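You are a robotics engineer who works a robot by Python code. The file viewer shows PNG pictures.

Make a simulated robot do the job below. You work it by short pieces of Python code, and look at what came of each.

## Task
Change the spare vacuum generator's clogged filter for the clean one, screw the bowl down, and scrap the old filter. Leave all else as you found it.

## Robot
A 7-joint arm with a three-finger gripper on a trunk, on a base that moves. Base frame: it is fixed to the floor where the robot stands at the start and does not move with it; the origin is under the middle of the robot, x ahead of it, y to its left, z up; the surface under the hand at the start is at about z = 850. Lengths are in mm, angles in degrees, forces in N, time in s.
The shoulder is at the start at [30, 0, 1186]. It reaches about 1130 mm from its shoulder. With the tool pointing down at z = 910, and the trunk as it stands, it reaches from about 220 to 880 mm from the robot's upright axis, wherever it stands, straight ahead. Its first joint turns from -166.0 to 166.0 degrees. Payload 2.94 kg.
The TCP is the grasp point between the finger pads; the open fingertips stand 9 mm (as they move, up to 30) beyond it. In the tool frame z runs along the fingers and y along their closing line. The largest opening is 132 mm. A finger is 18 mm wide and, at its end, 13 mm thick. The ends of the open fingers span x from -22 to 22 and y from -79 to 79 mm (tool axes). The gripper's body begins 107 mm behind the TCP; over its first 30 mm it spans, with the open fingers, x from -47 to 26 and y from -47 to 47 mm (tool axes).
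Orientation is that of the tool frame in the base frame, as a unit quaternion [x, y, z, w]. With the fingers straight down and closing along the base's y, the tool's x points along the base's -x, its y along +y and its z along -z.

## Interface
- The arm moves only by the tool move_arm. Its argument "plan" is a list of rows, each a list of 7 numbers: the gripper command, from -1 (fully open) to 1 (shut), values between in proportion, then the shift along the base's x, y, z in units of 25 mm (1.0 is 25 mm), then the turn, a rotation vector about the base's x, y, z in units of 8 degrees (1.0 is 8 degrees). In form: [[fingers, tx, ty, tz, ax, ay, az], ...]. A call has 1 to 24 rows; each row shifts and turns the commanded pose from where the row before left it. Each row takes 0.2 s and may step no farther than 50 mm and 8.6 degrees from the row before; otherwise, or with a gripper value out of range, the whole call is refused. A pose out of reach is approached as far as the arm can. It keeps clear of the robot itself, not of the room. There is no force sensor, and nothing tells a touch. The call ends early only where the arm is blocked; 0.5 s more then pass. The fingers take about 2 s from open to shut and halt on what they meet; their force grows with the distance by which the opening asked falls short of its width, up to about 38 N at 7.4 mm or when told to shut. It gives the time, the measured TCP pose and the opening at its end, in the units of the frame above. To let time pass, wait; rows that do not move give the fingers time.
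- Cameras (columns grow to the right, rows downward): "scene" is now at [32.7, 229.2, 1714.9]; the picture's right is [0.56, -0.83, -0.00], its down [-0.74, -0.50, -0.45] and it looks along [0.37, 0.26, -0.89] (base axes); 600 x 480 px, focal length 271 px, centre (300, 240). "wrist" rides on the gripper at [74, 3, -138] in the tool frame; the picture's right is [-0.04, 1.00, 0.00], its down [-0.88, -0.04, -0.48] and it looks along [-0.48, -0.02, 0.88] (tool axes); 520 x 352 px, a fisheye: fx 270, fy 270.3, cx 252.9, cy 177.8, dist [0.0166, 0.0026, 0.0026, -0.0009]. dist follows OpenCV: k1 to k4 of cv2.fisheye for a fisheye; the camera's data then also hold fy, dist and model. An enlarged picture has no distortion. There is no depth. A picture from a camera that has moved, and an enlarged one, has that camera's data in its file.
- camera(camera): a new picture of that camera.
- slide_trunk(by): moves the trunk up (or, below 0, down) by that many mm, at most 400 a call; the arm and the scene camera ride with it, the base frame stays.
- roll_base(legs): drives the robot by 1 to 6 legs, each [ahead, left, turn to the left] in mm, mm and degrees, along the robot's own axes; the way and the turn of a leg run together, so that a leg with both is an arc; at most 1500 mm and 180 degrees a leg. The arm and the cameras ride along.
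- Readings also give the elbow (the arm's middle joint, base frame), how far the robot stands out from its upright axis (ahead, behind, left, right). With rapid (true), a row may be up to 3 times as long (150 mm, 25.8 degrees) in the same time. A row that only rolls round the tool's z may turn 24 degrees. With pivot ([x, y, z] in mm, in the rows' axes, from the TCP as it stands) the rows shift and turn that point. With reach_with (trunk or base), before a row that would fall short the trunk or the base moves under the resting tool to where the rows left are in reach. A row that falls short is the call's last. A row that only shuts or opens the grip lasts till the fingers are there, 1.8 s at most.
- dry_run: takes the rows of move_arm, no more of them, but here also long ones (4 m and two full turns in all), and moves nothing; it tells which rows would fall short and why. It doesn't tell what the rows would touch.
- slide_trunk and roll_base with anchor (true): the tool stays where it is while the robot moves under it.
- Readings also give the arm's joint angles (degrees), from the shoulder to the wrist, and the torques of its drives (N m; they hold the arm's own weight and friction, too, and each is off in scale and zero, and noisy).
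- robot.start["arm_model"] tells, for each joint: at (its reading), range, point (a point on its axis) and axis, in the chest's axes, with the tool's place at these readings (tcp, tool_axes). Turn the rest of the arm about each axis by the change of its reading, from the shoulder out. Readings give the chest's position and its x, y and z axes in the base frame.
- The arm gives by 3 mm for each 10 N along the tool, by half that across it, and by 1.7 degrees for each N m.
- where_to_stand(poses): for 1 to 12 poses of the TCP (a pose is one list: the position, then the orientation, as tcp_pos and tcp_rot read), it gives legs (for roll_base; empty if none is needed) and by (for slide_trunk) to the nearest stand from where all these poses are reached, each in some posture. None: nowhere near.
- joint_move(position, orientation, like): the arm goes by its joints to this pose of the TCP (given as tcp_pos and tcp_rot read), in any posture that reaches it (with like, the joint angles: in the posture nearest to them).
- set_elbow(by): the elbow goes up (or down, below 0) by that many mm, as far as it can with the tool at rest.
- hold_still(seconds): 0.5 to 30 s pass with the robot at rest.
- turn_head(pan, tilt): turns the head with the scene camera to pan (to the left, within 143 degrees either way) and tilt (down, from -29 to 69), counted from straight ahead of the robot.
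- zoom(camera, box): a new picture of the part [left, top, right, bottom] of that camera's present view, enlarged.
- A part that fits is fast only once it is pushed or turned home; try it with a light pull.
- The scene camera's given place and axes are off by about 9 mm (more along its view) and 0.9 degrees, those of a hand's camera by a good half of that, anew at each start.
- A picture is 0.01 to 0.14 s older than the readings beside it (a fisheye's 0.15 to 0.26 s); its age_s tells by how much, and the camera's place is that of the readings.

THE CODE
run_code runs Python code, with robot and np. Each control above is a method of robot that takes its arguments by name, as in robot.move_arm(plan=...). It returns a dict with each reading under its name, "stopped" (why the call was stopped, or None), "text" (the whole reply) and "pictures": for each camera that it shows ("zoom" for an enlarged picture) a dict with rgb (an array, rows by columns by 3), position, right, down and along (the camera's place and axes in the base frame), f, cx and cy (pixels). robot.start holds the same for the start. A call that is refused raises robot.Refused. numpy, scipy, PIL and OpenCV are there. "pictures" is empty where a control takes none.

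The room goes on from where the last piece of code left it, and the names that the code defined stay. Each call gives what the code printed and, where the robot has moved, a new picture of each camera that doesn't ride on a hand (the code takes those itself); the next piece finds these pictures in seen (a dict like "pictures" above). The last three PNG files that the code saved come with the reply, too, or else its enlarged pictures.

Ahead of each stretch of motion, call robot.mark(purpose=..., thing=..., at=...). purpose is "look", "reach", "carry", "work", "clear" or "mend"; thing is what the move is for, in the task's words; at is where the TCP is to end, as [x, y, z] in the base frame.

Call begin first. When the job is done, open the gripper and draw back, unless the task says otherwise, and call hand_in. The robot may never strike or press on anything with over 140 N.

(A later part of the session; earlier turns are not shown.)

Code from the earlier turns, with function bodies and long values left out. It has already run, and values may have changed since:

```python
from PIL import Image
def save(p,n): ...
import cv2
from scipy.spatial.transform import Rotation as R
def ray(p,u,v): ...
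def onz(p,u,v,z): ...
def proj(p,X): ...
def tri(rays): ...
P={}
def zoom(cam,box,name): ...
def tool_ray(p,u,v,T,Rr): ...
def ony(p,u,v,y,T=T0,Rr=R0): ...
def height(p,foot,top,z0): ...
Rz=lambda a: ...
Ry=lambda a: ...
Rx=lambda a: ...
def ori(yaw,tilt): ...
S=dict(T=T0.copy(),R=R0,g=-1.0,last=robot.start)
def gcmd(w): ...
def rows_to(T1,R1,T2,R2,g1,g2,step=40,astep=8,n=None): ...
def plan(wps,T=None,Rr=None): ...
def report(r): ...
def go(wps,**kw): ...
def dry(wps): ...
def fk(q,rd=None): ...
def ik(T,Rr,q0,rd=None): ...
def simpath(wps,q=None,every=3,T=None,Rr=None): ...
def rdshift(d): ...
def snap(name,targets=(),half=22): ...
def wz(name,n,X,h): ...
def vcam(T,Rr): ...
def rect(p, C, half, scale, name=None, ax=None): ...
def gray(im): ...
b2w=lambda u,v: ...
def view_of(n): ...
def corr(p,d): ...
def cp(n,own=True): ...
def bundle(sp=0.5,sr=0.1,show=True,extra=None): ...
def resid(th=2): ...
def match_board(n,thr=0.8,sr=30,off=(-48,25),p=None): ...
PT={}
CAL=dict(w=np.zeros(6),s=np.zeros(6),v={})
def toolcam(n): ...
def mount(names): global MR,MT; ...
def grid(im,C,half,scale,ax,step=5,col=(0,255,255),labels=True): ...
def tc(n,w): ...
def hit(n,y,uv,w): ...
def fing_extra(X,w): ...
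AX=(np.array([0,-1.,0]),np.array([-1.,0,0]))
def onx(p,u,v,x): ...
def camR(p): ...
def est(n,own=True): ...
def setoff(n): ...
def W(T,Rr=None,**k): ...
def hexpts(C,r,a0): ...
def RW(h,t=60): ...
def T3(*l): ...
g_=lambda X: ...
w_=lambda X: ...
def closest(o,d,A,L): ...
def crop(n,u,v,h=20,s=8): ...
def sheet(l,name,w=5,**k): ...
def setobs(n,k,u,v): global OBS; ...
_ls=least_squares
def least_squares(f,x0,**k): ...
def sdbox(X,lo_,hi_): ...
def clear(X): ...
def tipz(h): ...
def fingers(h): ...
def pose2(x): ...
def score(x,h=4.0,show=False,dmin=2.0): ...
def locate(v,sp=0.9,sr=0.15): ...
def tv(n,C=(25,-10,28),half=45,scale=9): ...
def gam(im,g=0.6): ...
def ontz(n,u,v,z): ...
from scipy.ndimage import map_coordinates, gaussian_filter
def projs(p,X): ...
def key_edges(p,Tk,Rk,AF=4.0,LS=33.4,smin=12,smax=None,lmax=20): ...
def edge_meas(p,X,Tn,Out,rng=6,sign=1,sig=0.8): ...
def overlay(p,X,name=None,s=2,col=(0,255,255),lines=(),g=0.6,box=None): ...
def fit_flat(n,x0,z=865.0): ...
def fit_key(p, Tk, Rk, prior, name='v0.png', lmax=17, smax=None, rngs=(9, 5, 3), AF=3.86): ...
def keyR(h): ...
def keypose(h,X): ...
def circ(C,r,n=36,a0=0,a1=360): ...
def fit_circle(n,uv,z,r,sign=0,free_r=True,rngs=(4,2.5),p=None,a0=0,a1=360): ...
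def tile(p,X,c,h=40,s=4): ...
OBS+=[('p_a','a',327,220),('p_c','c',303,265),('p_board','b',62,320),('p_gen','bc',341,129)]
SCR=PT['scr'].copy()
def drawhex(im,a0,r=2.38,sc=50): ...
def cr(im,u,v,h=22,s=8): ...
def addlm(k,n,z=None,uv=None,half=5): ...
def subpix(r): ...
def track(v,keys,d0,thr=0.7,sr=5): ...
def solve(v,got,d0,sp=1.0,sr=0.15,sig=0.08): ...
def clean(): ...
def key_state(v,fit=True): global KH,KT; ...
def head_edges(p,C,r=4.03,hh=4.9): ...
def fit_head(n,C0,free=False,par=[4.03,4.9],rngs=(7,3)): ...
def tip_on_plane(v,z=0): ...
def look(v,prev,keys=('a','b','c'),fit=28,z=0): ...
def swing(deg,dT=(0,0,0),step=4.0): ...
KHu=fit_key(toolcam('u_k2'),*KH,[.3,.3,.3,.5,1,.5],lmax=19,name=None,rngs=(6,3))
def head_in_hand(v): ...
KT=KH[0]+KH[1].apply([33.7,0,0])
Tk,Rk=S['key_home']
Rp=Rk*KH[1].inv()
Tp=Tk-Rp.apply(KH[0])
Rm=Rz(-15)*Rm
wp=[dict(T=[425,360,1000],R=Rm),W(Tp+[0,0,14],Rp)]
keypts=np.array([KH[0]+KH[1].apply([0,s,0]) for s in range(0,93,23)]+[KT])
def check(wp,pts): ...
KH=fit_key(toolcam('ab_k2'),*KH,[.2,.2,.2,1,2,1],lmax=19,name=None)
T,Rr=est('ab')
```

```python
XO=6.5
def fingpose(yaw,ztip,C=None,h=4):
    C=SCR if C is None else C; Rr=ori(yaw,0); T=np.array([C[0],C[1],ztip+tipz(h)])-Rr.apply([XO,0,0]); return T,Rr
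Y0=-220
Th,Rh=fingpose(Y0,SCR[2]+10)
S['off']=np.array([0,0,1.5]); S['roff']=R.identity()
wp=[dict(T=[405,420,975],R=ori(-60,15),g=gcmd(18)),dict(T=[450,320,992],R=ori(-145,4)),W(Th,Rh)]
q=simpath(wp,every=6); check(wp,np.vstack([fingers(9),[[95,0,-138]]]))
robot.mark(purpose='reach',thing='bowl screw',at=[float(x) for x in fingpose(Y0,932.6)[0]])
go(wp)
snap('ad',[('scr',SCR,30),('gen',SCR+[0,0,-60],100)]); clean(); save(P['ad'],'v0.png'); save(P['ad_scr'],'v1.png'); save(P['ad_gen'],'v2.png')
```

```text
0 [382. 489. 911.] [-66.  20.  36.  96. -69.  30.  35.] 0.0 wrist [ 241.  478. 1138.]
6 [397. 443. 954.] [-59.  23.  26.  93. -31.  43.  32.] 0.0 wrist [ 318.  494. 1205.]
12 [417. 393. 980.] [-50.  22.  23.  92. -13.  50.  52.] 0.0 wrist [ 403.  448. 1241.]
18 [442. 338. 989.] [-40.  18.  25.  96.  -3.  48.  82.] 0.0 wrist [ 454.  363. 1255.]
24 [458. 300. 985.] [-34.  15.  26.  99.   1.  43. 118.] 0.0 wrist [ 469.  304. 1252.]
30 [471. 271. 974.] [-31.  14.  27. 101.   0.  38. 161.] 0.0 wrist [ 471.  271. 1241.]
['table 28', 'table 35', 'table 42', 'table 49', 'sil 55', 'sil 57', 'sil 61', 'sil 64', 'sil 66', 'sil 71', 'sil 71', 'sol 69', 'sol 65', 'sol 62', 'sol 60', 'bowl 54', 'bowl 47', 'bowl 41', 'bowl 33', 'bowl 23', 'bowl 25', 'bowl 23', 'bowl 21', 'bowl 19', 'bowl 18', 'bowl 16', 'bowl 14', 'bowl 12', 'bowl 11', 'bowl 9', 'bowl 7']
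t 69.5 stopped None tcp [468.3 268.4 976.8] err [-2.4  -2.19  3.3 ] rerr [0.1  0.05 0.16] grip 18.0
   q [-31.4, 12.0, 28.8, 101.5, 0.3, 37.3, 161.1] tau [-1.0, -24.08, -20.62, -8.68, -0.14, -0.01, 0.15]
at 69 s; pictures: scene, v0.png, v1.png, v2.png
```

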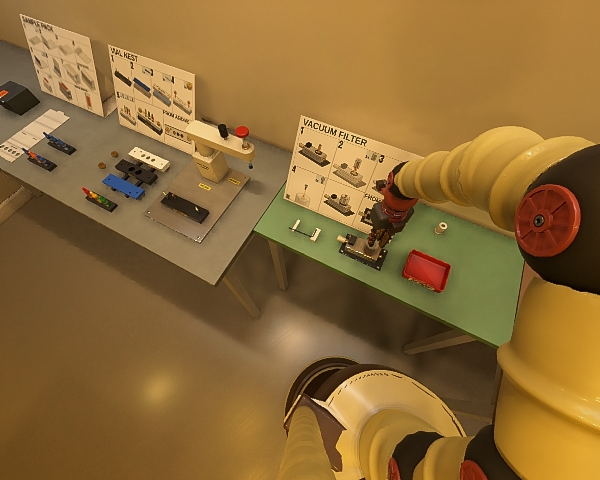

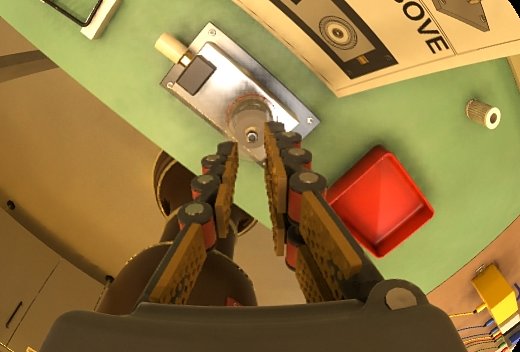

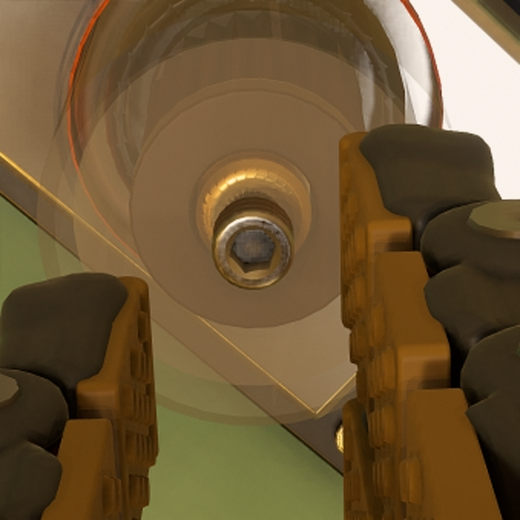

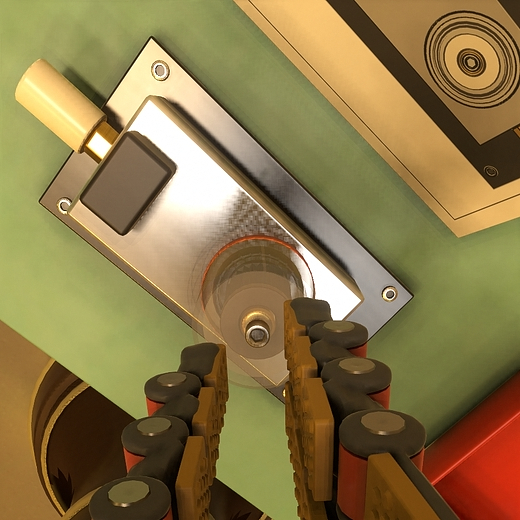

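```python
for k in 'abc': wz('ad',k,proj(P['ad'],PT[k]),22)
wz('ad','filt',(483,114),24); wz('ad','tray',(382,200),62); wz('ad','board',(340,50),50)
match_board('ad_board',sr=40)
c,x,X=fit_circle('ad_scr',(253,252),SCR[2]+.2,2.78,sign=1)
tl=[tile(cp('ad_scr'),X,c,h=50,s=4)]
Image.fromarray(np.hstack([P['ad_'+k]['rgb'] for k in 'abc'])).save('v0.png')
Image.fromarray(np.hstack([P['ad_filt']['rgb'],P['ad_tray']['rgb'],cv2.resize(tl[0],(520,520))])).save('v1.png')
s=zoom('scene',[350,215,400,255],'sad'); clean(); save(s,'v2.png')
```

```text
ad_board few 5
ad_scr circle [475.1  273.76   2.77] [252.6  251.91] rms 0.71 22
at 69 s; pictures: v0.png, v1.png, v2.png
```

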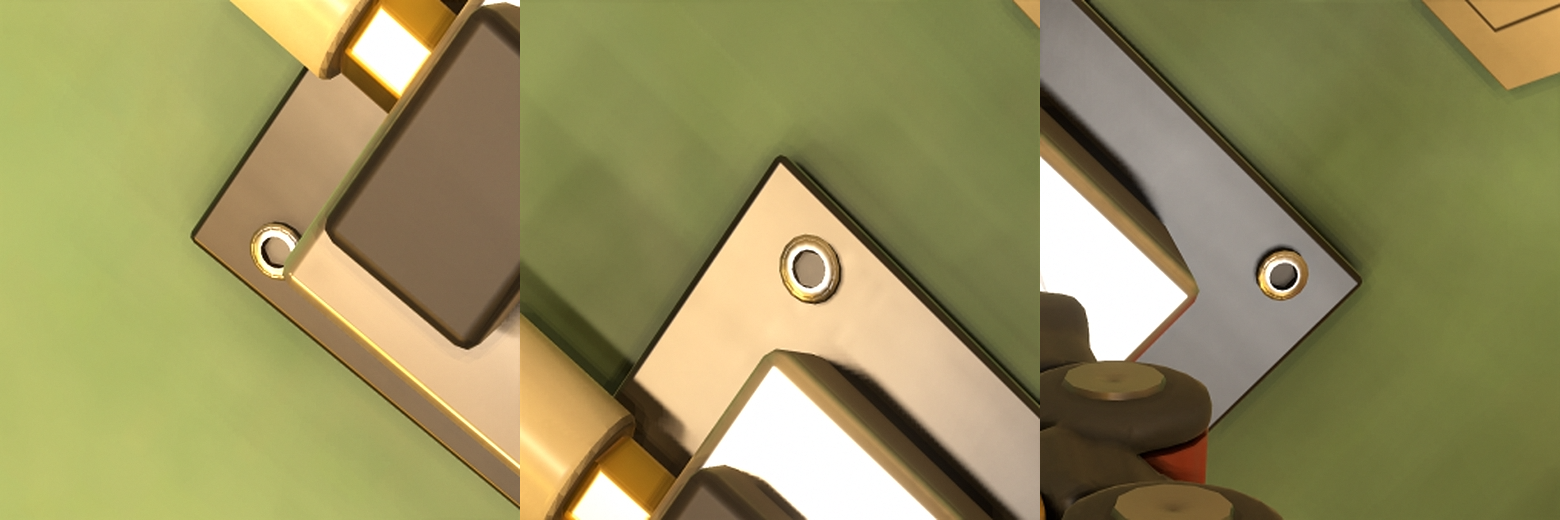

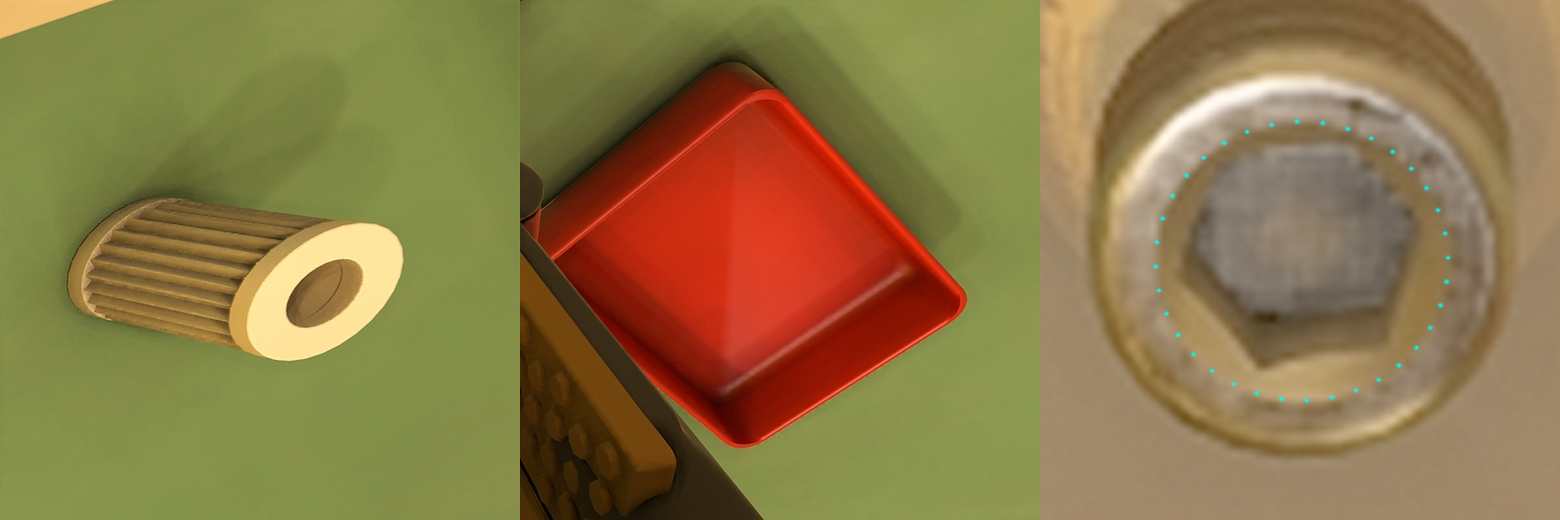

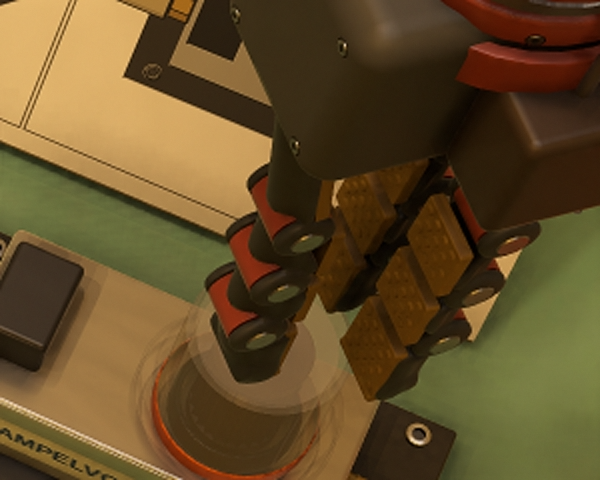

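```python
OBS+=[('ad_a','a',275.5,250.5),('ad_b','b',290,268.5),('ad_c','c',243,275),('ad_c','bc',467,89),('ad_scr','scr',*c),('ad_filt','filt',324,293)]
bundle(sp=0.9,sr=0.18,extra=fing_extra,show=False); setoff('ad'); SCR=PT['scr'].copy(); print({k:PT[k] for k in ('scr','a','b','c','d','filt')}); resid(2.5)
T,Rr=est('ad'); print('screw in hand',Rr.inv().apply(SCR-T), 'tool z',Rr.apply([0,0,100]))
# bowl, post and filter sizes
for n in ('b_scr2','aa_scr'):
    pass
p=cp('b_scr2')
L=[(circ([*SCR[:2],z],r,60)[0],col) for z,r,col in [(931.6,20,(0,255,255)),(927.3,5.5,(255,0,255)),(926,13,(0,0,255))]]
a=overlay(p,[],lines=L); b=overlay(cp('f_tip'),[],lines=L); Image.fromarray(np.hstack([a,b])).save('v1.png')
```

```text
cost 164.7524268482061 1102 w [ 0.82  4.07 -1.81  0.45  0.44 -0.46] +- [0.25 0.33 0.35 0.07 0.07 0.09] 
s [ 0.04  0.18 18.37  0.07 -0.98 -0.29]
   a [-0.65  0.04 -0.14  0.   -0.08  0.15]
   ab [-0.93  0.32 -2.82  0.41  0.02 -0.73]
   ad [-1.42 -0.8   0.06  0.01  0.14 -0.79]
   b [ 1.08  2.08  0.52  0.34 -0.01  0.01]
   c [-0.24 -0.83 -0.58  0.1  -0.05  0.01]
   d [ 0.7  -1.57  0.11 -0.01 -0.01 -0.01]
   e [-0.82 -1.1  -1.14  0.12 -0.09 -0.06]
   f [-1.5   0.36 -0.98  0.08 -0.33 -0.09]
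   g [ 0.03 -0.67  0.64  0.01 -0.17  0.15]
   h [-1.16 -0.22  0.05  0.16 -0.05  0.02]
   i [ 0.34 -0.69 -0.27  0.05  0.    0.02]
   l [ 0.51  0.15 -1.09 -0.29 -0.15  0.01]
   m [-1.88 -1.67  0.98 -0.19 -0.    0.04]
   n [-0.8  -0.23 -0.91 -0.05  0.04  0.04]
   p [-2.57  0.18 -1.29 -0.21 -0.28  0.05]
   s0 [ 0.06  0.    0.08 -0.01 -0.02 -0.05]
   sf [-0.06 -0.    0.03  0.01 -0.02  0.03]
   w0 [-0.82 -0.08 -0.49  0.05 -0.06  0.05]
est [470.26 270.62 976.68] off [-0.44  0.03  3.18] roff [0.29 0.19 0.85]
{'scr': array([474.86, 275.34, 936.37]), 'a': array([431.99, 350.82, 855.5 ]), 'b': array([497.49, 359.06, 855.76]), 'c': array([514.06, 230.06, 855.55]), 'd': array([448.63, 221.72, 855.67]), 'filt': array([695.37, 110.14, 888.65])}
s0_key r1 [-2.86 -0.52]
d_k1 foot [ 2.65 -0.03]
b_scr bc [-2.39  0.79]
ad_c bc [-9.44  2.1 ]
screw in hand [ 6.49  0.82 40.31] tool z [  -0.34    0.51 -100.  ]
at 69 s; pictures: none, as the robot has not moved
```

```python
def head_tool(v,z,show=True):
    # ray to the socket's rim, cut at tool depth z
    p=toolcam(v+'_scr'); return p
go([dict(T=S['T']+Rr.apply([0,0.8,15.5]),g=gcmd(14),n=3),dict(n=1),dict(g=gcmd(4.5),n=1)])
snap('ae',[('scr',(254,142),30)]); s=zoom('scene',[355,225,390,253],'sae'); clean(); save(P['ae_scr'],'v1.png'); save(s,'v2.png')
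```

```text
t 71.2 stopped None tcp [469.  269.  960.8] err [-2.27 -1.16  2.8 ] rerr [-0.   -0.    0.16] grip 8.3
   q [-31.5, 13.2, 29.7, 101.2, 0.1, 35.6, 161.3] tau [0.2, -21.41, -17.04, -7.43, -0.1, -0.33, 0.04]
at 71 s; pictures: scene, v1.png, v2.png
```

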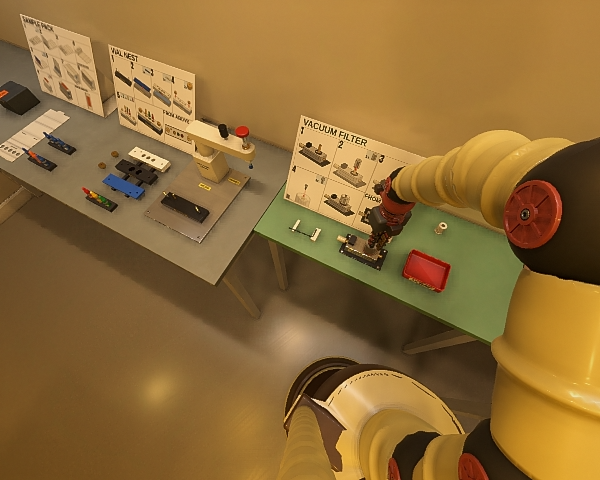

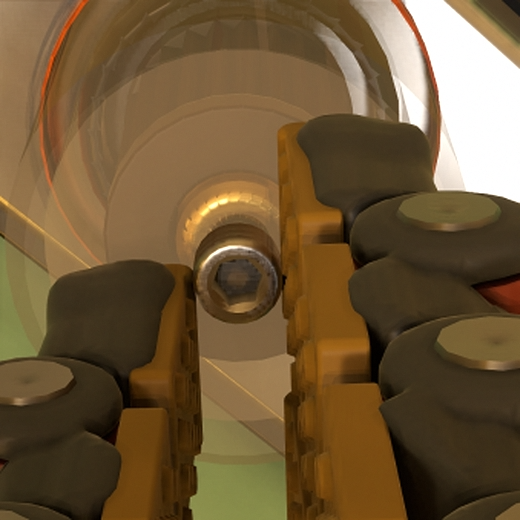

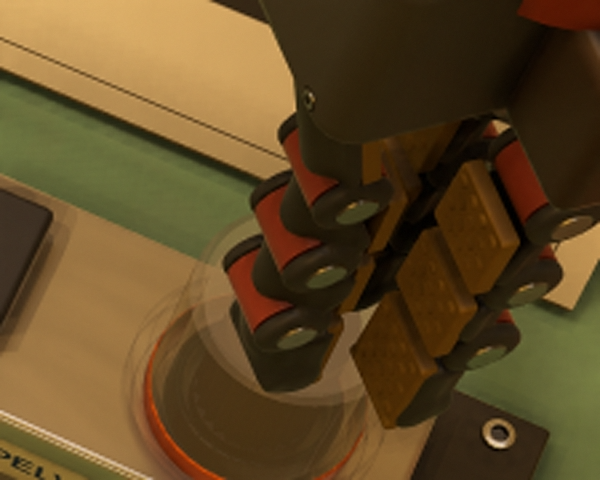

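```python
PITCH=0.8
def twist(deg,g=None,step=8.4,dz=0,dxy=(0,0),pre=(),post=(),**kw):
    pv=S['T']+S['R'].apply([XO,0,25]); n=int(np.ceil(abs(deg)/step)); wp=list(pre)
    for i in range(1,n+1):
        Q=Rz(deg*i/n); w=dict(T=pv+np.array([*dxy,dz])*i/n+Q.apply(S['T']-pv),R=Q*S['R'],n=1)
        if g is not None: w['g']=g
        wp.append(w)
    return go(wp+list(post),**kw)
def headlook(v,z=24.8,extra=True):
    snap(v,[('scr',(254,142),30)]); p=toolcam(v+'_scr')
    im=rect(p,[XO,0,z],14,22,ax=(np.array([0,1.,0]),np.array([-1.,0,0]))); im=grid(gam(im,.7),[XO,0,z],14,22,(np.array([0,1.,0]),np.array([-1.,0,0])),4); clean(); return im
robot.mark(purpose='work',thing='bowl screw',at=[float(x) for x in SCR+[0,0,25]])
i0=headlook('ae')
twist(100,dz=0.5)
i1=headlook('af'); Image.fromarray(np.hstack([i0,i1])).save('v1.png')
```

```text
t 74.0 stopped None tcp [481.7 272.4 961.6] err [0.62 0.51 3.1 ] rerr [-0.14 -0.08  0.34] grip 8.3
   q [-31.1, 14.2, 29.6, 99.3, -0.2, 36.6, 61.0] tau [-0.45, -22.38, -18.38, -6.8, 0.08, 0.63, 0.06]
at 74 s; pictures: scene, v1.png
```

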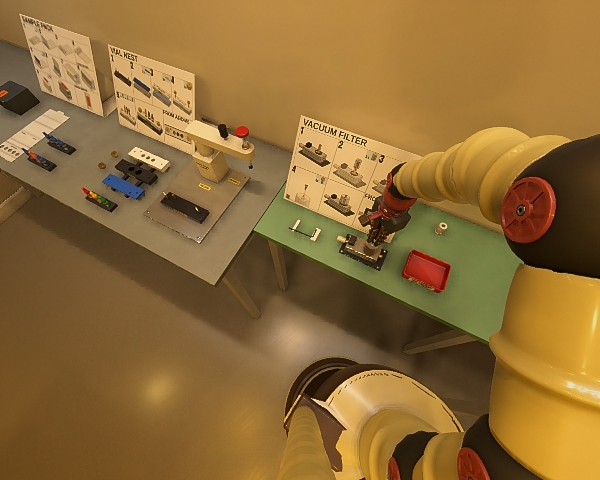

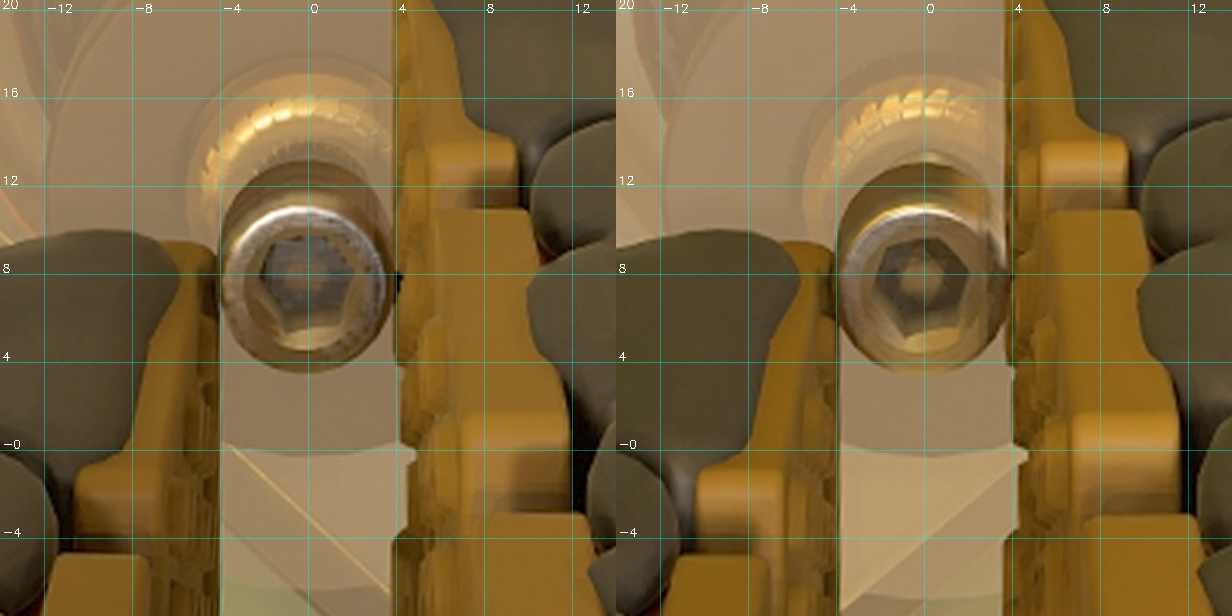

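```python
TURN=[84+100]
twist(228,dz=0.5); TURN[0]+=228
i0=headlook('ag')
def rewind(deg,gopen=15,step=22):
    # open, then swing back about the screw's axis
    pv=S['T']+S['R'].apply([XO,0,25]); n=int(np.ceil(abs(deg)/step)); wp=[dict(g=gcmd(gopen),n=1)]
    for i in range(1,n+1):
        Q=Rz(deg*i/n); wp.append(dict(T=pv+Q.apply(S['T']-pv),R=Q*S['R'],n=1))
    return go(wp,rapid=True)
rewind(-328)
i1=headlook('ah'); Image.fromarray(np.hstack([i0,i1])).save('v1.png')
```

```text
t 80.3 stopped None tcp [468.  273.9 961.2] err [-1.27  0.77  2.2 ] rerr [0.19 0.26 0.19] grip 7.1
   q [-31.6, 12.6, 31.0, 100.0, 0.7, 36.1, -167.0] tau [1.74, -20.67, -17.95, -6.79, -0.93, 0.26, 0.03]
t 84.4 stopped None tcp [470.3 269.6 962.1] err [-0.97 -0.56  3.1 ] rerr [ 0.1   0.05 -0.35] grip 14.5
   q [-31.4, 12.0, 32.0, 99.4, 0.0, 36.3, 161.7] tau [-0.73, -20.95, -17.32, -6.83, 0.07, -0.03, 0.05]
at 84 s; pictures: scene, v1.png
```

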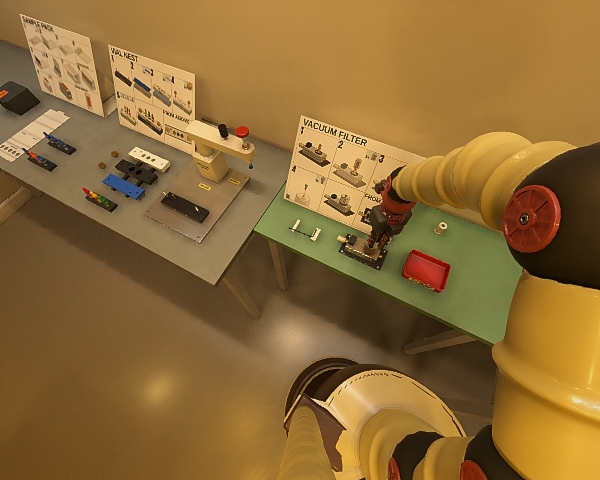

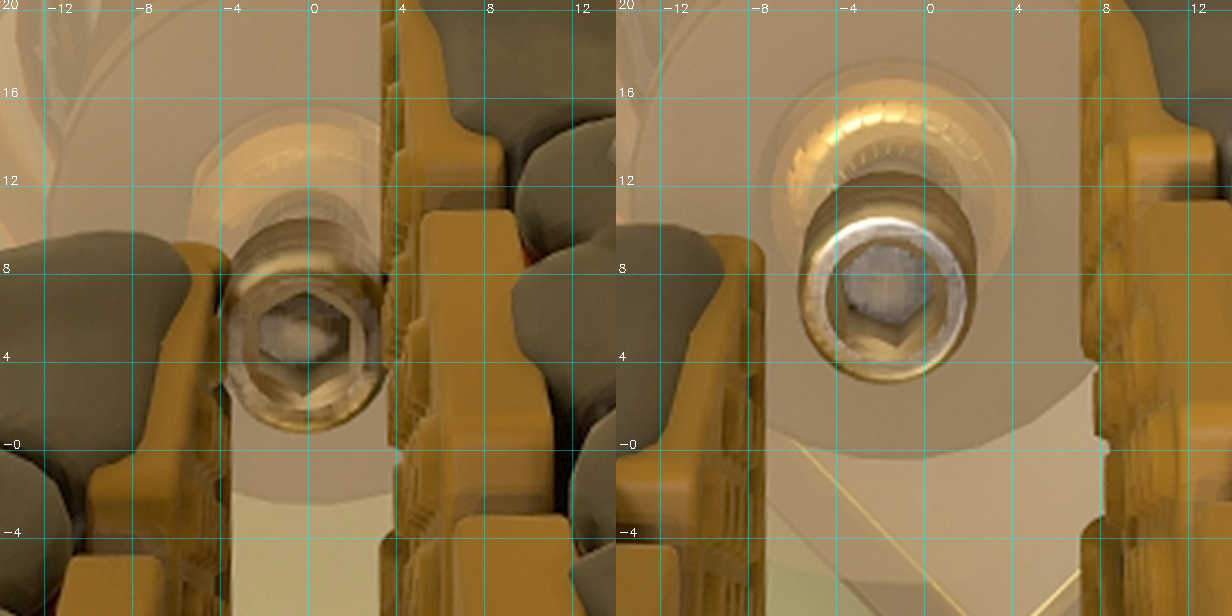

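```python
XO=7.3
AXT=(np.array([0,1.,0]),np.array([-1.,0,0]))
def measure_rise(v,z=24.8,guess=None):
    p=toolcam(v+'_scr'); sc=22; im=gray(rect(p,[6.5,0,z],14,sc,ax=AXT)); n=im.shape[0]; X=lambda r:6.5-(r-(n-1)/2)/sc; Y=lambda c:(c-(n-1)/2)/sc
    gx,gy=cv2.Sobel(im,cv2.CV_32F,1,0),cv2.Sobel(im,cv2.CV_32F,0,1)
    def best(r,a0,a1,xs,ys,sign):
        a=np.radians(np.linspace(a0,a1,60)); B=(-1e9,)
        for x in xs:
            for y in ys:
                cc=(y+r*np.sin(a))*sc+(n-1)/2; rr=(6.5-x+r*np.cos(a))*sc+(n-1)/2
                g=map_coordinates(gx,[rr,cc],order=1)*np.sin(a)+map_coordinates(gy,[rr,cc],order=1)*np.cos(a); s=np.clip(g*sign if sign else np.abs(g),-25,25).mean()
                if s>B[0]: B=(s,x,y)
        return B
    h=best(2.78,0,360,np.arange(2,11,.2),np.arange(-3,3,.2),1); h=best(2.78,0,360,h[1]+np.arange(-.2,.2,.03),h[2]+np.arange(-.2,.2,.03),1)
    f=best(12.6,-17,17,h[1]+12.6-np.arange(3.5,9,.03),[h[2]],1)
    d=h[1]-(f[1]-12.6); print(v,'head x,y',round(h[1],2),round(h[2],2),'to filter edge',round(d,2),'rise',round((D0[0]-d)/0.377,2)); return h[1],h[2],d
D0=[0]; D0[0]=measure_rise('ae')[2]; measure_rise('af'); measure_rise('ah')
def stroke(deg,dz,gw=4.5):
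    twist(deg,step=15.7,dz=dz,pre=[dict(g=gcmd(gw),n=1)],rapid=True); TURN[0]+=deg
ims=[]
for v in ('ai','aj'):
    stroke(328,0.75); rewind(-328); ims.append(headlook(v)); measure_rise(v)
Image.fromarray(np.hstack(ims)).save('v1.png'); print(TURN)
```

```text
ae head x,y 8.18 -0.25 to filter edge 8.39 rise -22.25
af head x,y 7.93 0.64 to filter edge 8.21 rise 0.48
ah head x,y 7.07 -1.71 to filter edge 7.43 rise 2.55
t 90.3 stopped None tcp [467.8 273.5 960.8] err [-1.22 -0.    1.05] rerr [-0.04  0.23 -0.28] grip 7.9
   q [-31.8, 12.6, 31.3, 99.7, 0.3, 36.4, -166.2] tau [2.34, -20.31, -17.82, -7.32, -0.77, -0.59, 0.13]
t 94.4 stopped None tcp [470.5 269.2 961.7] err [-0.77 -0.96  1.95] rerr [ 0.06  0.15 -0.35] grip 14.8
   q [-31.4, 12.0, 32.2, 99.2, 0.1, 36.5, 161.6] tau [-0.17, -21.05, -16.88, -6.68, -0.11, -0.2, -0.04]
ai head x,y 6.9 -1.05 to filter edge 7.13 rise 3.34
t 99.9 stopped None tcp [466.7 272.8 960.8] err [-2.32 -0.7   0.3 ] rerr [ 0.1   0.13 -0.39] grip 8.1
   q [-31.7, 11.4, 33.1, 98.8, 0.5, 36.5, -166.4] tau [3.77, -21.24, -17.08, -6.38, -1.5, 0.24, 0.17]
t 104.0 stopped None tcp [469.9 267.2 962.7] err [-1.37 -2.96  2.2 ] rerr [ 0.1   0.05 -0.56] grip 14.7
   q [-31.2, 11.1, 33.6, 98.5, 0.0, 36.6, 161.8] tau [-0.92, -19.46, -15.95, -6.06, -0.03, -0.14, 0.13]
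aj head x,y 7.61 -2.85 to filter edge 7.01 rise 3.66
[1068]
at 104 s; pictures: scene, v1.png
```

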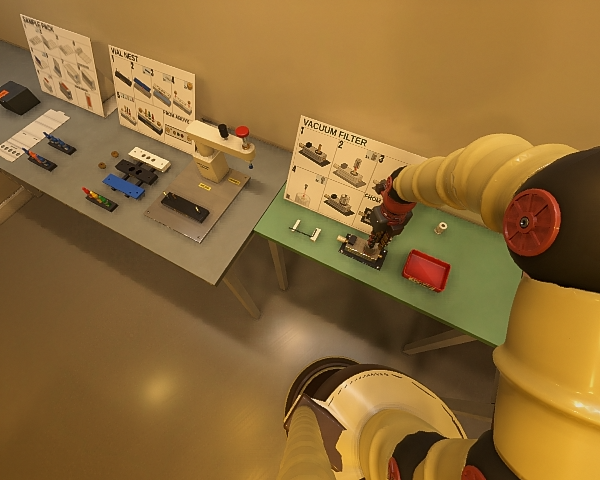

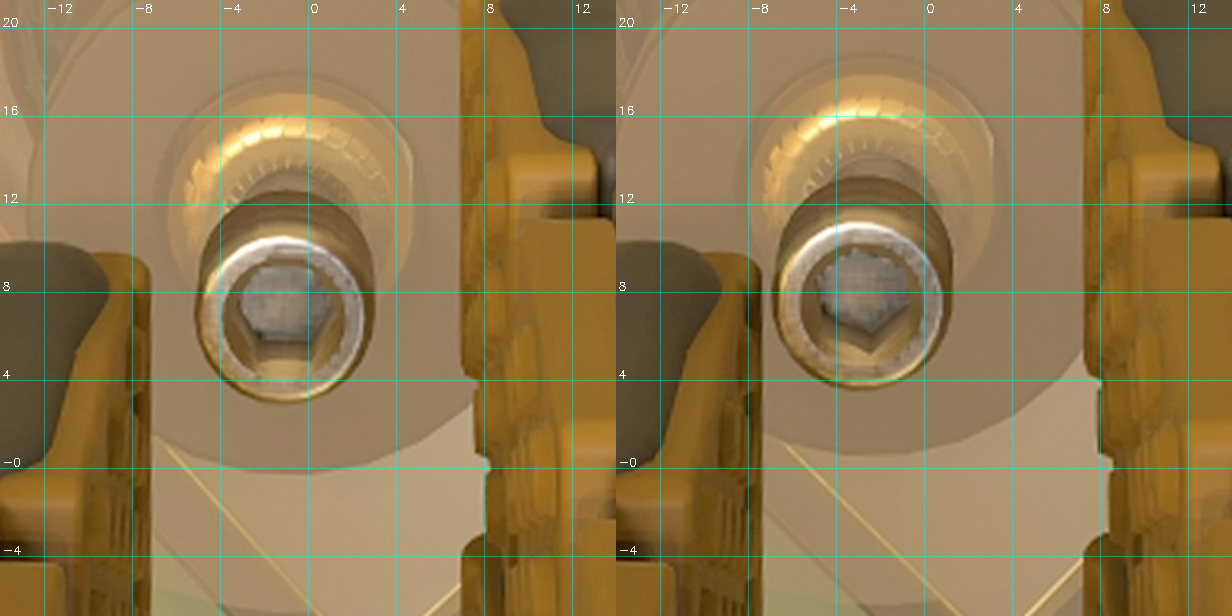

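```python
print(S['last']['text'])
def aligned(v,c):
    p=toolcam(v+'_scr'); return rect(p,[c[0]+2,c[1],24.8],11,20,ax=AXT)
cs={}
for v in ('ah','ai','aj'): cs[v]=measure_rise(v)
ref=gray(aligned('ah',cs['ah']))
def shift(a,b,box):
    x0,y0,x1,y1=box; mx,x,y=subpix(cv2.matchTemplate(b[y0-25:y1+25,x0-15:x1+15],a[y0:y1,x0:x1],cv2.TM_CCOEFF_NORMED)); return round(mx,2),round((x-15)/20,2),round(-(y-25)/20,2)
cs['ae']=(7.35,-0.2)
for v in ('ae','ai','aj'):
    b=gray(aligned(v,cs[v])); print(v,'post',shift(ref,b,(130,30,300,115)),'head top',shift(ref,b,(150,140,290,200)),'head low',shift(ref,b,(150,318,290,352)),'filter',shift(ref,b,(150,385,290,414)))
Image.fromarray(gam(np.hstack([aligned(v,cs[v]) for v in ('ae','ah','ai','aj')]),.8)).save('v1.png')
```

```text
t: 104.0
tcp_pos: [469.9, 267.2, 962.7]
tcp_rot: [0.908, 0.418, 0.0, -0.001]
grip_width: 14.7
joint angles: [-31.2, 11.1, 33.6, 98.5, 0.0, 36.6, 161.8]
joint torques: [-0.92, -19.46, -15.95, -6.06, -0.03, -0.14, 0.13]
elbow: [226.1, 119.0, 1537.2]
joints allow a turn about the tool's z of: [10.0, -330.0]
trunk travel left (down, up): [-250.0, 290.0]
robot x, y, heading: [0.3, -2.9, 0.0]
stands out: [544.0, 270.0, 345.0, 270.0]
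chest position: [3.3, 3.1, 1188.0]
chest axes: [[1.0, 0.0, -0.003], [0.0, 1.0, -0.0024], [0.003, 0.0024, 1.0]]
head pan, tilt: [34.3, 63.0]
ah head x,y 7.07 -1.71 to filter edge 7.43 rise 2.55
ai head x,y 6.9 -1.05 to filter edge 7.13 rise 3.34
aj head x,y 7.61 -2.85 to filter edge 7.01 rise 3.66
ae post (0.98, np.float32(-0.17), np.float32(-0.05)) head top (0.97, np.float32(0.02), np.float32(0.23)) head low (0.48, np.float32(-0.36), np.float32(1.08)) filter (0.95, np.float32(-0.05), np.float32(-0.12))
ai post (0.99, np.float32(0.0), np.float32(0.34)) head top (0.99, np.float32(-0.05), np.float32(0.1)) head low (0.95, np.float32(-0.08), np.float32(0.05)) filter (0.99, np.float32(-0.12), np.float32(0.31))
aj post (1.0, np.float32(0.08), np.float32(0.46)) head top (0.99, np.float32(0.03), np.float32(0.05)) head low (0.97, np.float32(0.01), np.float32(-0.03)) filter (0.98, np.float32(0.31), np.float32(0.45))
at 104 s; pictures: v1.png
```

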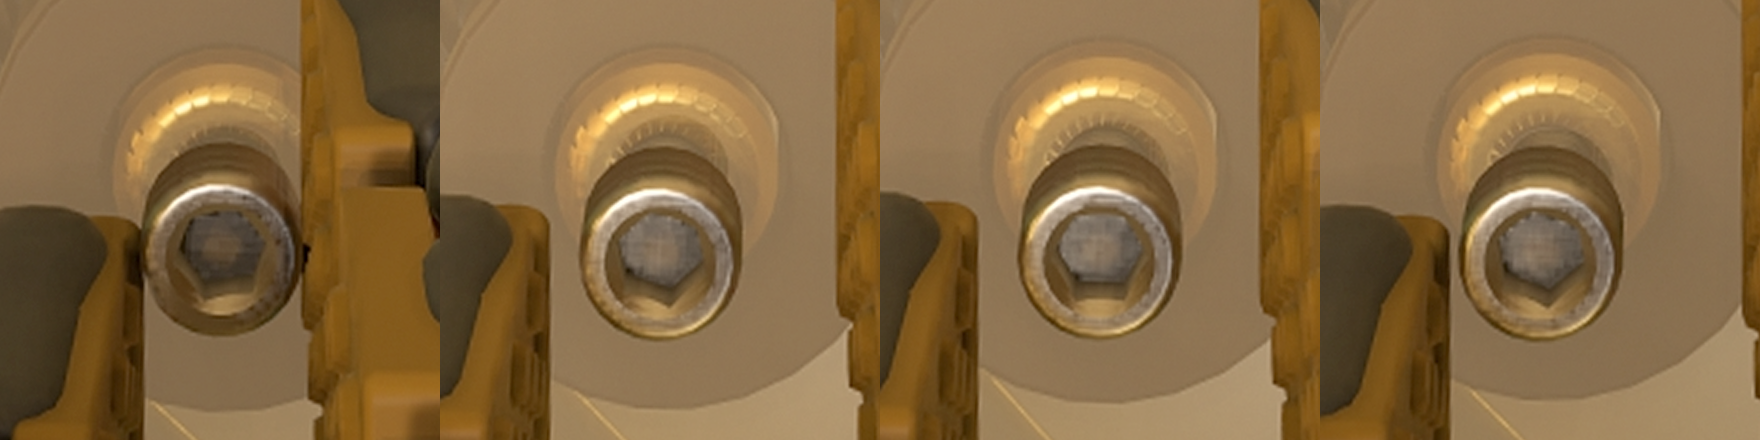

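```python
REFI=ref
def rise(v):
    c=measure_rise(v); b=gray(aligned(v,c)); po=shift(REFI,b,(130,50,300,115)); ht=shift(REFI,b,(150,140,290,200)); fi=shift(REFI,b,(150,385,290,414)); hl=shift(REFI,b,(150,318,290,352))
    print('   ',po,fi,ht,hl,'RISE',round(1.0+((po[2]+fi[2])/2-(ht[2]+hl[2])/2)/0.377,2),'turned',TURN[0],round(TURN[0]/360*.8,2)); return c
def stroke(deg,dz,gw=4.5,shift=(0,0,0)):
    global XO
    T=S['T']+S['R'].apply(shift); pre=[dict(T=T,g=gcmd(gw),n=1),dict(n=1)] if np.any(shift) else [dict(g=gcmd(gw),n=1)]
    pv=T+S['R'].apply([XO,0,25]); n=int(np.ceil(abs(deg)/15.7)); wp=pre
    for i in range(1,n+1):
        Q=Rz(deg*i/n); wp.append(dict(T=pv+np.array([0,0,dz])*i/n+Q.apply(T-pv),R=Q*S['R'],n=1))
    go(wp,rapid=True); TURN[0]+=deg
ims=[]
stroke(328,0.7,shift=(0,-1.6,0)); ims.append(headlook('ak0')); rewind(-328,18); ims.append(headlook('ak')); rise('ak')
Image.fromarray(np.hstack(ims)).save('v1.png')
```

```text
t 109.1 stopped None tcp [467.1 274.2 961.4] err [-0.69 -0.33  0.2 ] rerr [ 0.    0.   -0.51] grip 8.3
   q [-32.1, 10.7, 34.2, 98.3, 0.0, 36.5, -165.4] tau [-1.43, -21.27, -16.7, -6.14, 0.03, 0.56, 0.06]
t 113.4 stopped None tcp [470.3 270.6 962.2] err [ 0.26 -0.59  1.  ] rerr [-0.1  -0.05 -0.46] grip 17.9
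   q [-31.5, 10.7, 34.5, 97.6, 0.0, 36.9, 162.0] tau [-1.02, -19.35, -16.04, -6.35, 0.12, -0.07, 0.08]
ak head x,y 5.64 -1.36 to filter edge 7.19 rise 3.18
    (0.99, np.float32(0.05), np.float32(0.25)) (0.93, np.float32(0.22), np.float32(0.29)) (0.94, np.float32(0.11), np.float32(-0.55)) (0.92, np.float32(0.16), np.float32(-0.7)) RISE 3.37 turned 1396 3.1
at 113 s; pictures: scene, v1.png
```

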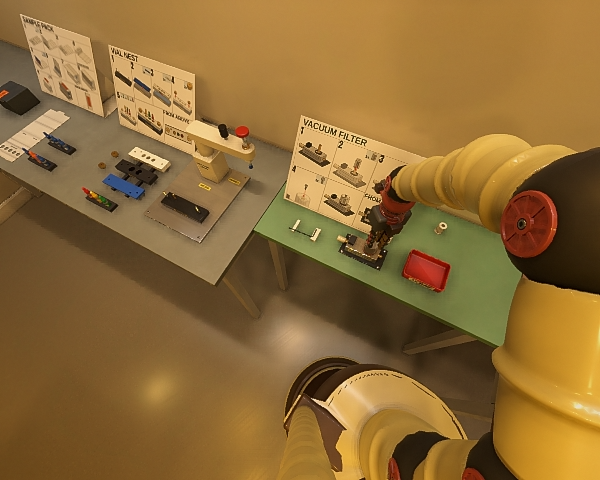

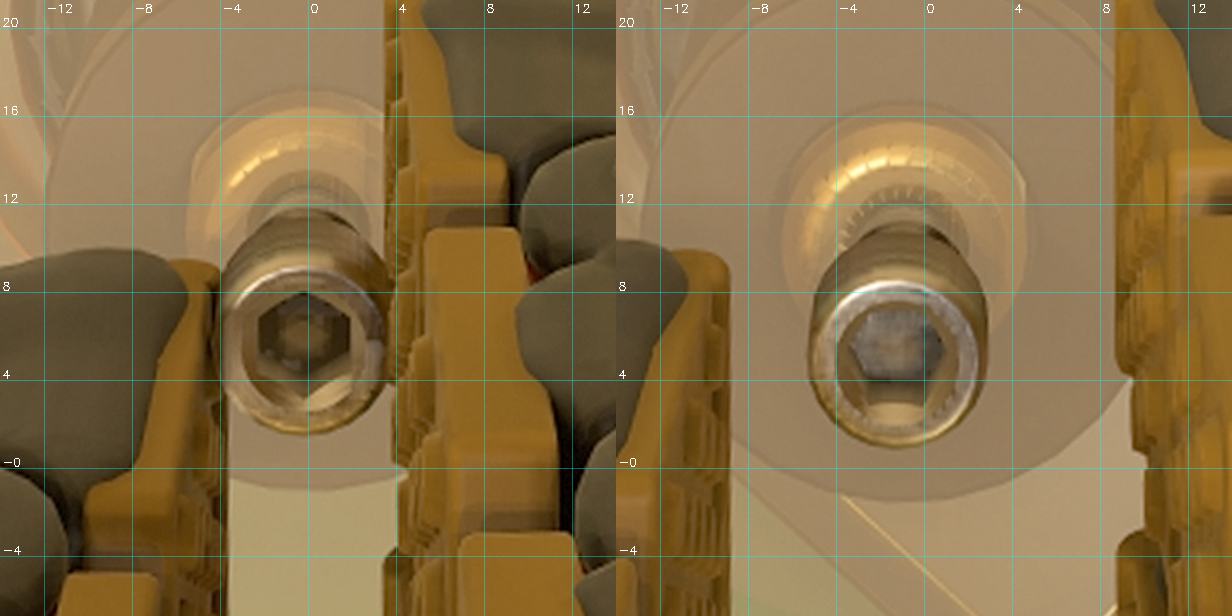

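```python
def measure_rise(v,z=24.8,guess=None):
    p=toolcam(v+'_scr'); sc=22; im=gray(rect(p,[6.5,0,z],14,sc,ax=AXT)); n=im.shape[0]
    ref=REFI[135:355,120:320]; im2=gray(rect(p,[6.5,0,z],14,20,ax=AXT)); mx,x,y=subpix(cv2.matchTemplate(im2,ref,cv2.TM_CCOEFF_NORMED))
    n=im2.shape[0]; hx=6.5-(y+(259.5-135)-(n-1)/2)/20; hy=(x+(219.5-120)-(n-1)/2)/20; print(v,'head x,y',round(hx,2),round(hy,2),round(mx,2)); return hx,hy
def shift(a,b,box):
    x0,y0,x1,y1=box; b=cv2.copyMakeBorder(b,50,50,50,50,cv2.BORDER_REPLICATE); mx,x,y=subpix(cv2.matchTemplate(b[y0:y1+75,x0+35:x1+65],a[y0:y1,x0:x1],cv2.TM_CCOEFF_NORMED)); return round(mx,2),round(float(x-15)/20,2),round(-float(y-50)/20,2)
ims=[]
stroke(328,0.75,shift=(-0.8,0,-0.9)); ims.append(headlook('al0')); rewind(-328,18); ims.append(headlook('al')); rise('al')
Image.fromarray(np.hstack(ims)).save('v1.png')
```

```text
t 118.4 stopped None tcp [466.4 272.7 961.9] err [-0.88 -1.22 -0.95] rerr [0.08 0.24 0.19] grip 7.9
   q [-31.8, 10.2, 34.9, 97.9, 0.5, 36.9, -166.8] tau [2.01, -24.53, -21.41, -8.86, -0.68, -0.17, 0.08]
t 122.7 stopped None tcp [468.1 268.4 962.2] err [-1.43 -2.18 -0.65] rerr [ 0.15 -0.06 -0.71] grip 17.6
   q [-31.4, 9.9, 35.1, 98.1, 0.2, 36.6, 161.8] tau [-0.5, -23.03, -18.92, -8.32, 0.0, 0.09, -0.06]
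al head x,y 8.07 -0.87 0.94
    (1.0, -0.15, 0.43) (0.99, -0.29, 0.41) (0.99, 0.02, 0.03) (0.97, 0.02, -0.09) RISE 2.19 turned 1724 3.83
at 123 s; pictures: scene, v1.png
```

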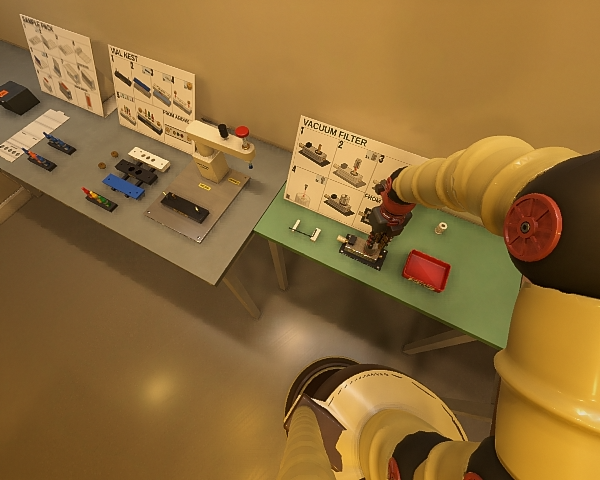

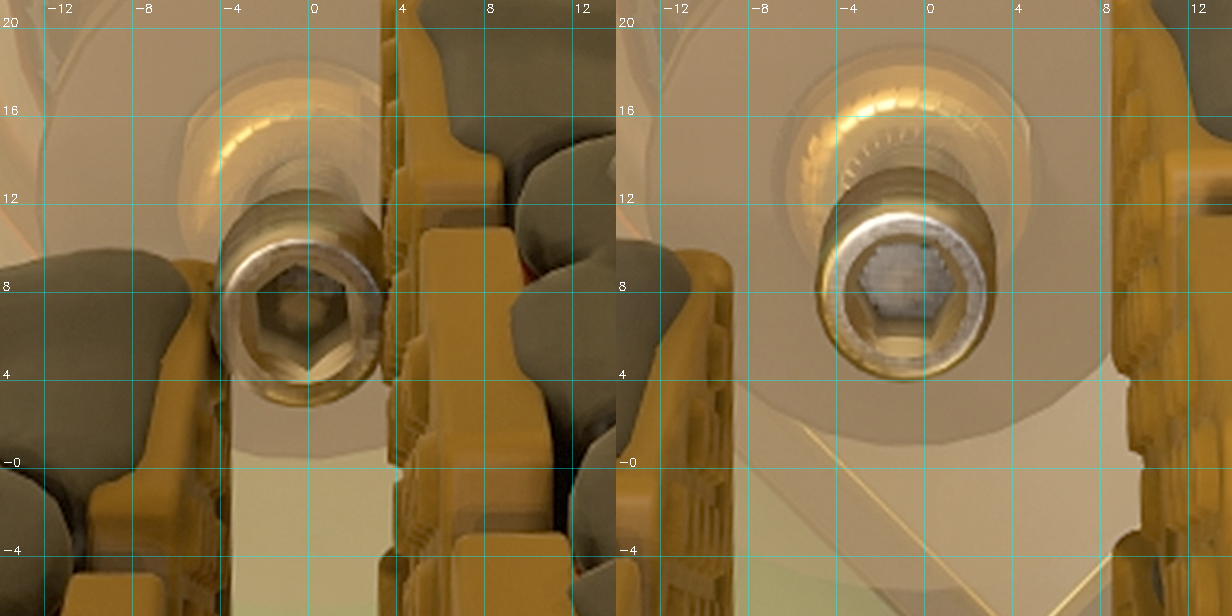

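```python
def axis_circle(n,uvs,C=None):
    # height and radius of a horizontal circle round the post's axis through these pixels
    C=SCR if C is None else C
    def f(x): return [np.linalg.norm((onz(cp(m),*uv,x[0])-C)[:2])-x[1] for m,uv in zip(n,uvs)]
    s=_ls(f,[920,15]); return s.x,np.round(s.fun,2)
print('bowl top',axis_circle(['b_scr2']*3+['f_tip']*2,[(98,240),(439,270),(255,34),(302,215),(150,460)]))
print('filter top',axis_circle(['b_scr2']*4,[(190,255),(386,265),(287,135),(287,388)]))
print('post top',axis_circle(['b_scr2']*3,[(290,206),(290,323),(331,265)]))
print('seal',axis_circle(['b_gen']*3+['f_gen']*2,[(353,200),(290,121),(290,283),(214,285),(262,226)]))
tr=cp('ad_tray'); w=cp('w0_tray')
for a,b in [((242,87),(441,170)),((448,300),(104,448)),]: pass
for n,uvs in [('w0_tray',[(92,215),(438,160),(405,405),(92,452)]),('ad_tray',[(245,85),(450,300),(222,452)])]:
    for z in (870,876): print(n,z,[onz(cp(n),*uv,z)[:2].round() for uv in uvs])
C=[560,140,849.]; Image.fromarray(grid(rect(corr(P['s0'],CAL['s']),C,260,1.8),C,260,1.8,AX,50)).save('v1.png')
```

```text
bowl top (array([929.92,  21.85]), array([-0.06,  0.02,  0.01,  0.04, -0.02]))
filter top (array([924.41,  12.81]), array([-0.04, -0.03, -0.01,  0.08]))
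post top (array([924.74,   5.97]), array([-0.03,  0.03,  0.  ]))
seal (array([885.2 ,  22.64]), array([-0.01, -0.01,  0.24,  0.06, -0.28]))
w0_tray 870 [array([483.,  21.]), array([467., 150.]), array([565., 166.]), array([582.,  35.])]
w0_tray 876 [array([482.,  19.]), array([466., 146.]), array([563., 161.]), array([580.,  33.])]
ad_tray 870 [array([562., 153.]), array([580.,  26.]), array([480.,  11.])]
ad_tray 876 [array([561., 157.]), array([578.,  33.]), array([481.,  18.])]
at 123 s; pictures: v1.png
```

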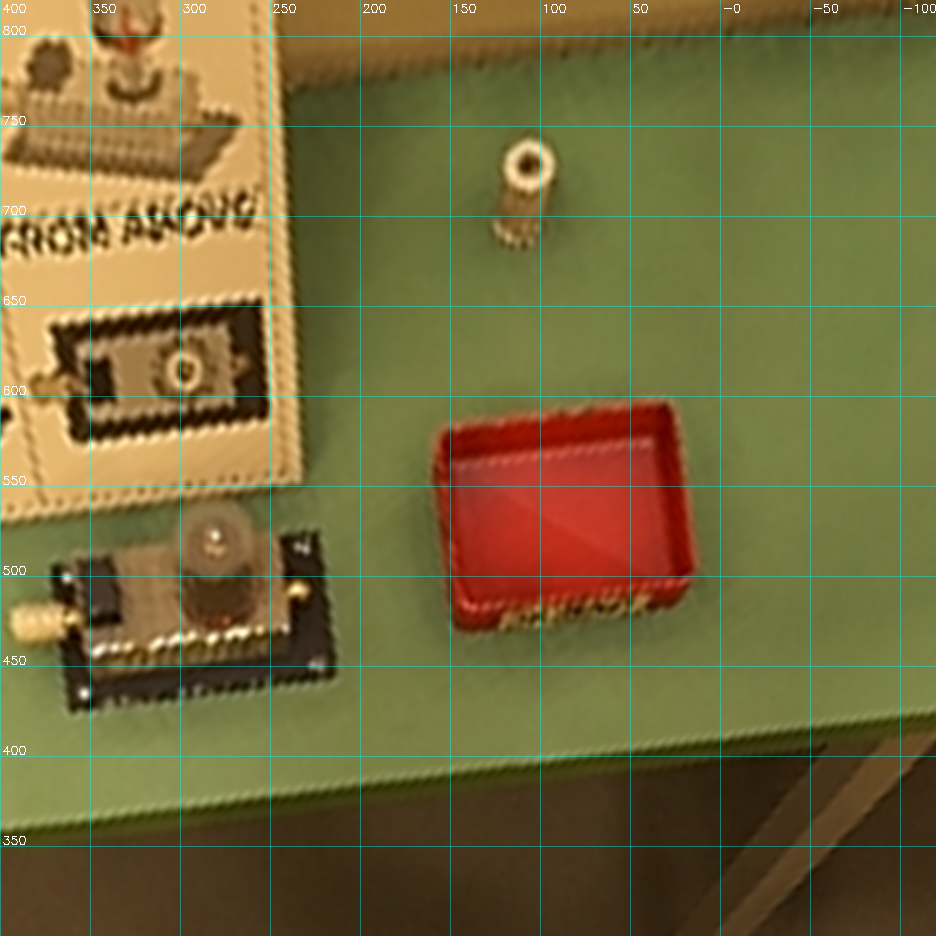

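```python
T=S['T']+S['R'].apply([8.0,-0.9,-1]); T2=T+[0,0,-25]
robot.mark(purpose='reach',thing='bowl',at=[float(x) for x in T2])
go([dict(T=S['T']+[0,0,1],g=gcmd(57),n=1),dict(T=T,n=3),dict(T=T2,n=4),dict(n=1),dict(g=gcmd(39),n=1)])
snap('am',[('bowl',(254,140),60)]); s=zoom('scene',[345,220,395,260],'sam'); clean(); save(P['am_bowl'],'v1.png'); save(s,'v2.png')
```

```text
t 125.9 stopped None tcp [473.4 274.9 937. ] err [-0.58 -2.39 -1.85] rerr [ 0.01  0.26 -0.2 ] grip 42.9
   q [-31.5, 12.9, 35.8, 96.2, 0.5, 35.0, 161.3] tau [1.08, -25.51, -20.05, -7.66, -0.4, 0.11, 0.06]
at 126 s; pictures: scene, v1.png, v2.png
```

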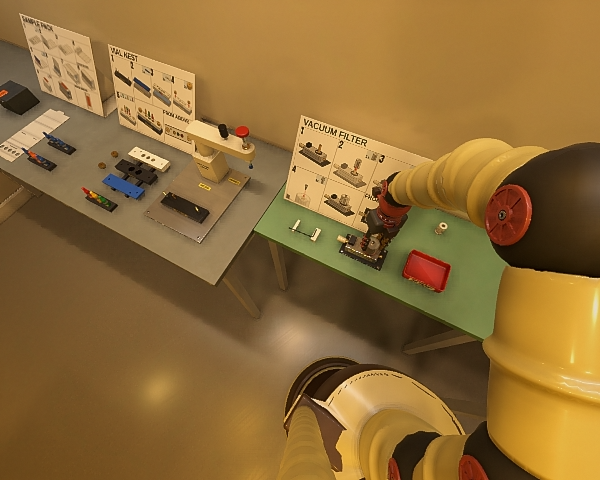

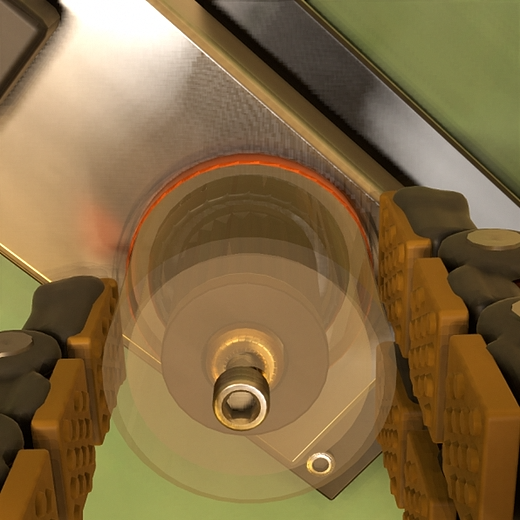

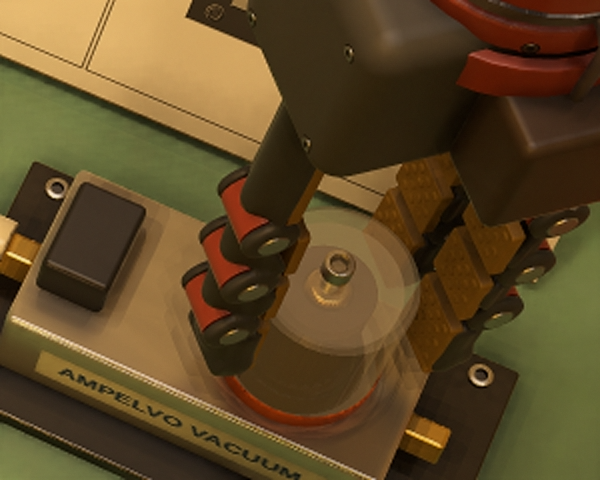

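```python
for k in 'abcd': wz('am',k,proj(P['am'],PT[k]),22)
S['bowl_pick']=(S['T'].copy(),S['R'])
robot.mark(purpose='carry',thing='bowl',at=[615,165,902])
go([dict(T=S['T']+[0,0,9],n=4)])
snap('an',[('bowl',(254,140),60)]); s=zoom('scene',[345,220,395,260],'san'); clean(); save(P['an_bowl'],'v1.png'); save(s,'v2.png')
```

```text
t 127.1 stopped None tcp [473.1 274.5 947.1] err [-0.88 -2.79 -0.75] rerr [-0.2   0.16 -0.35] grip 42.9
   q [-31.7, 12.2, 35.4, 96.4, 0.1, 36.0, 161.9] tau [-1.01, -24.12, -21.6, -8.5, 0.05, 0.03, 0.02]
at 127 s; pictures: scene, v1.png, v2.png
```

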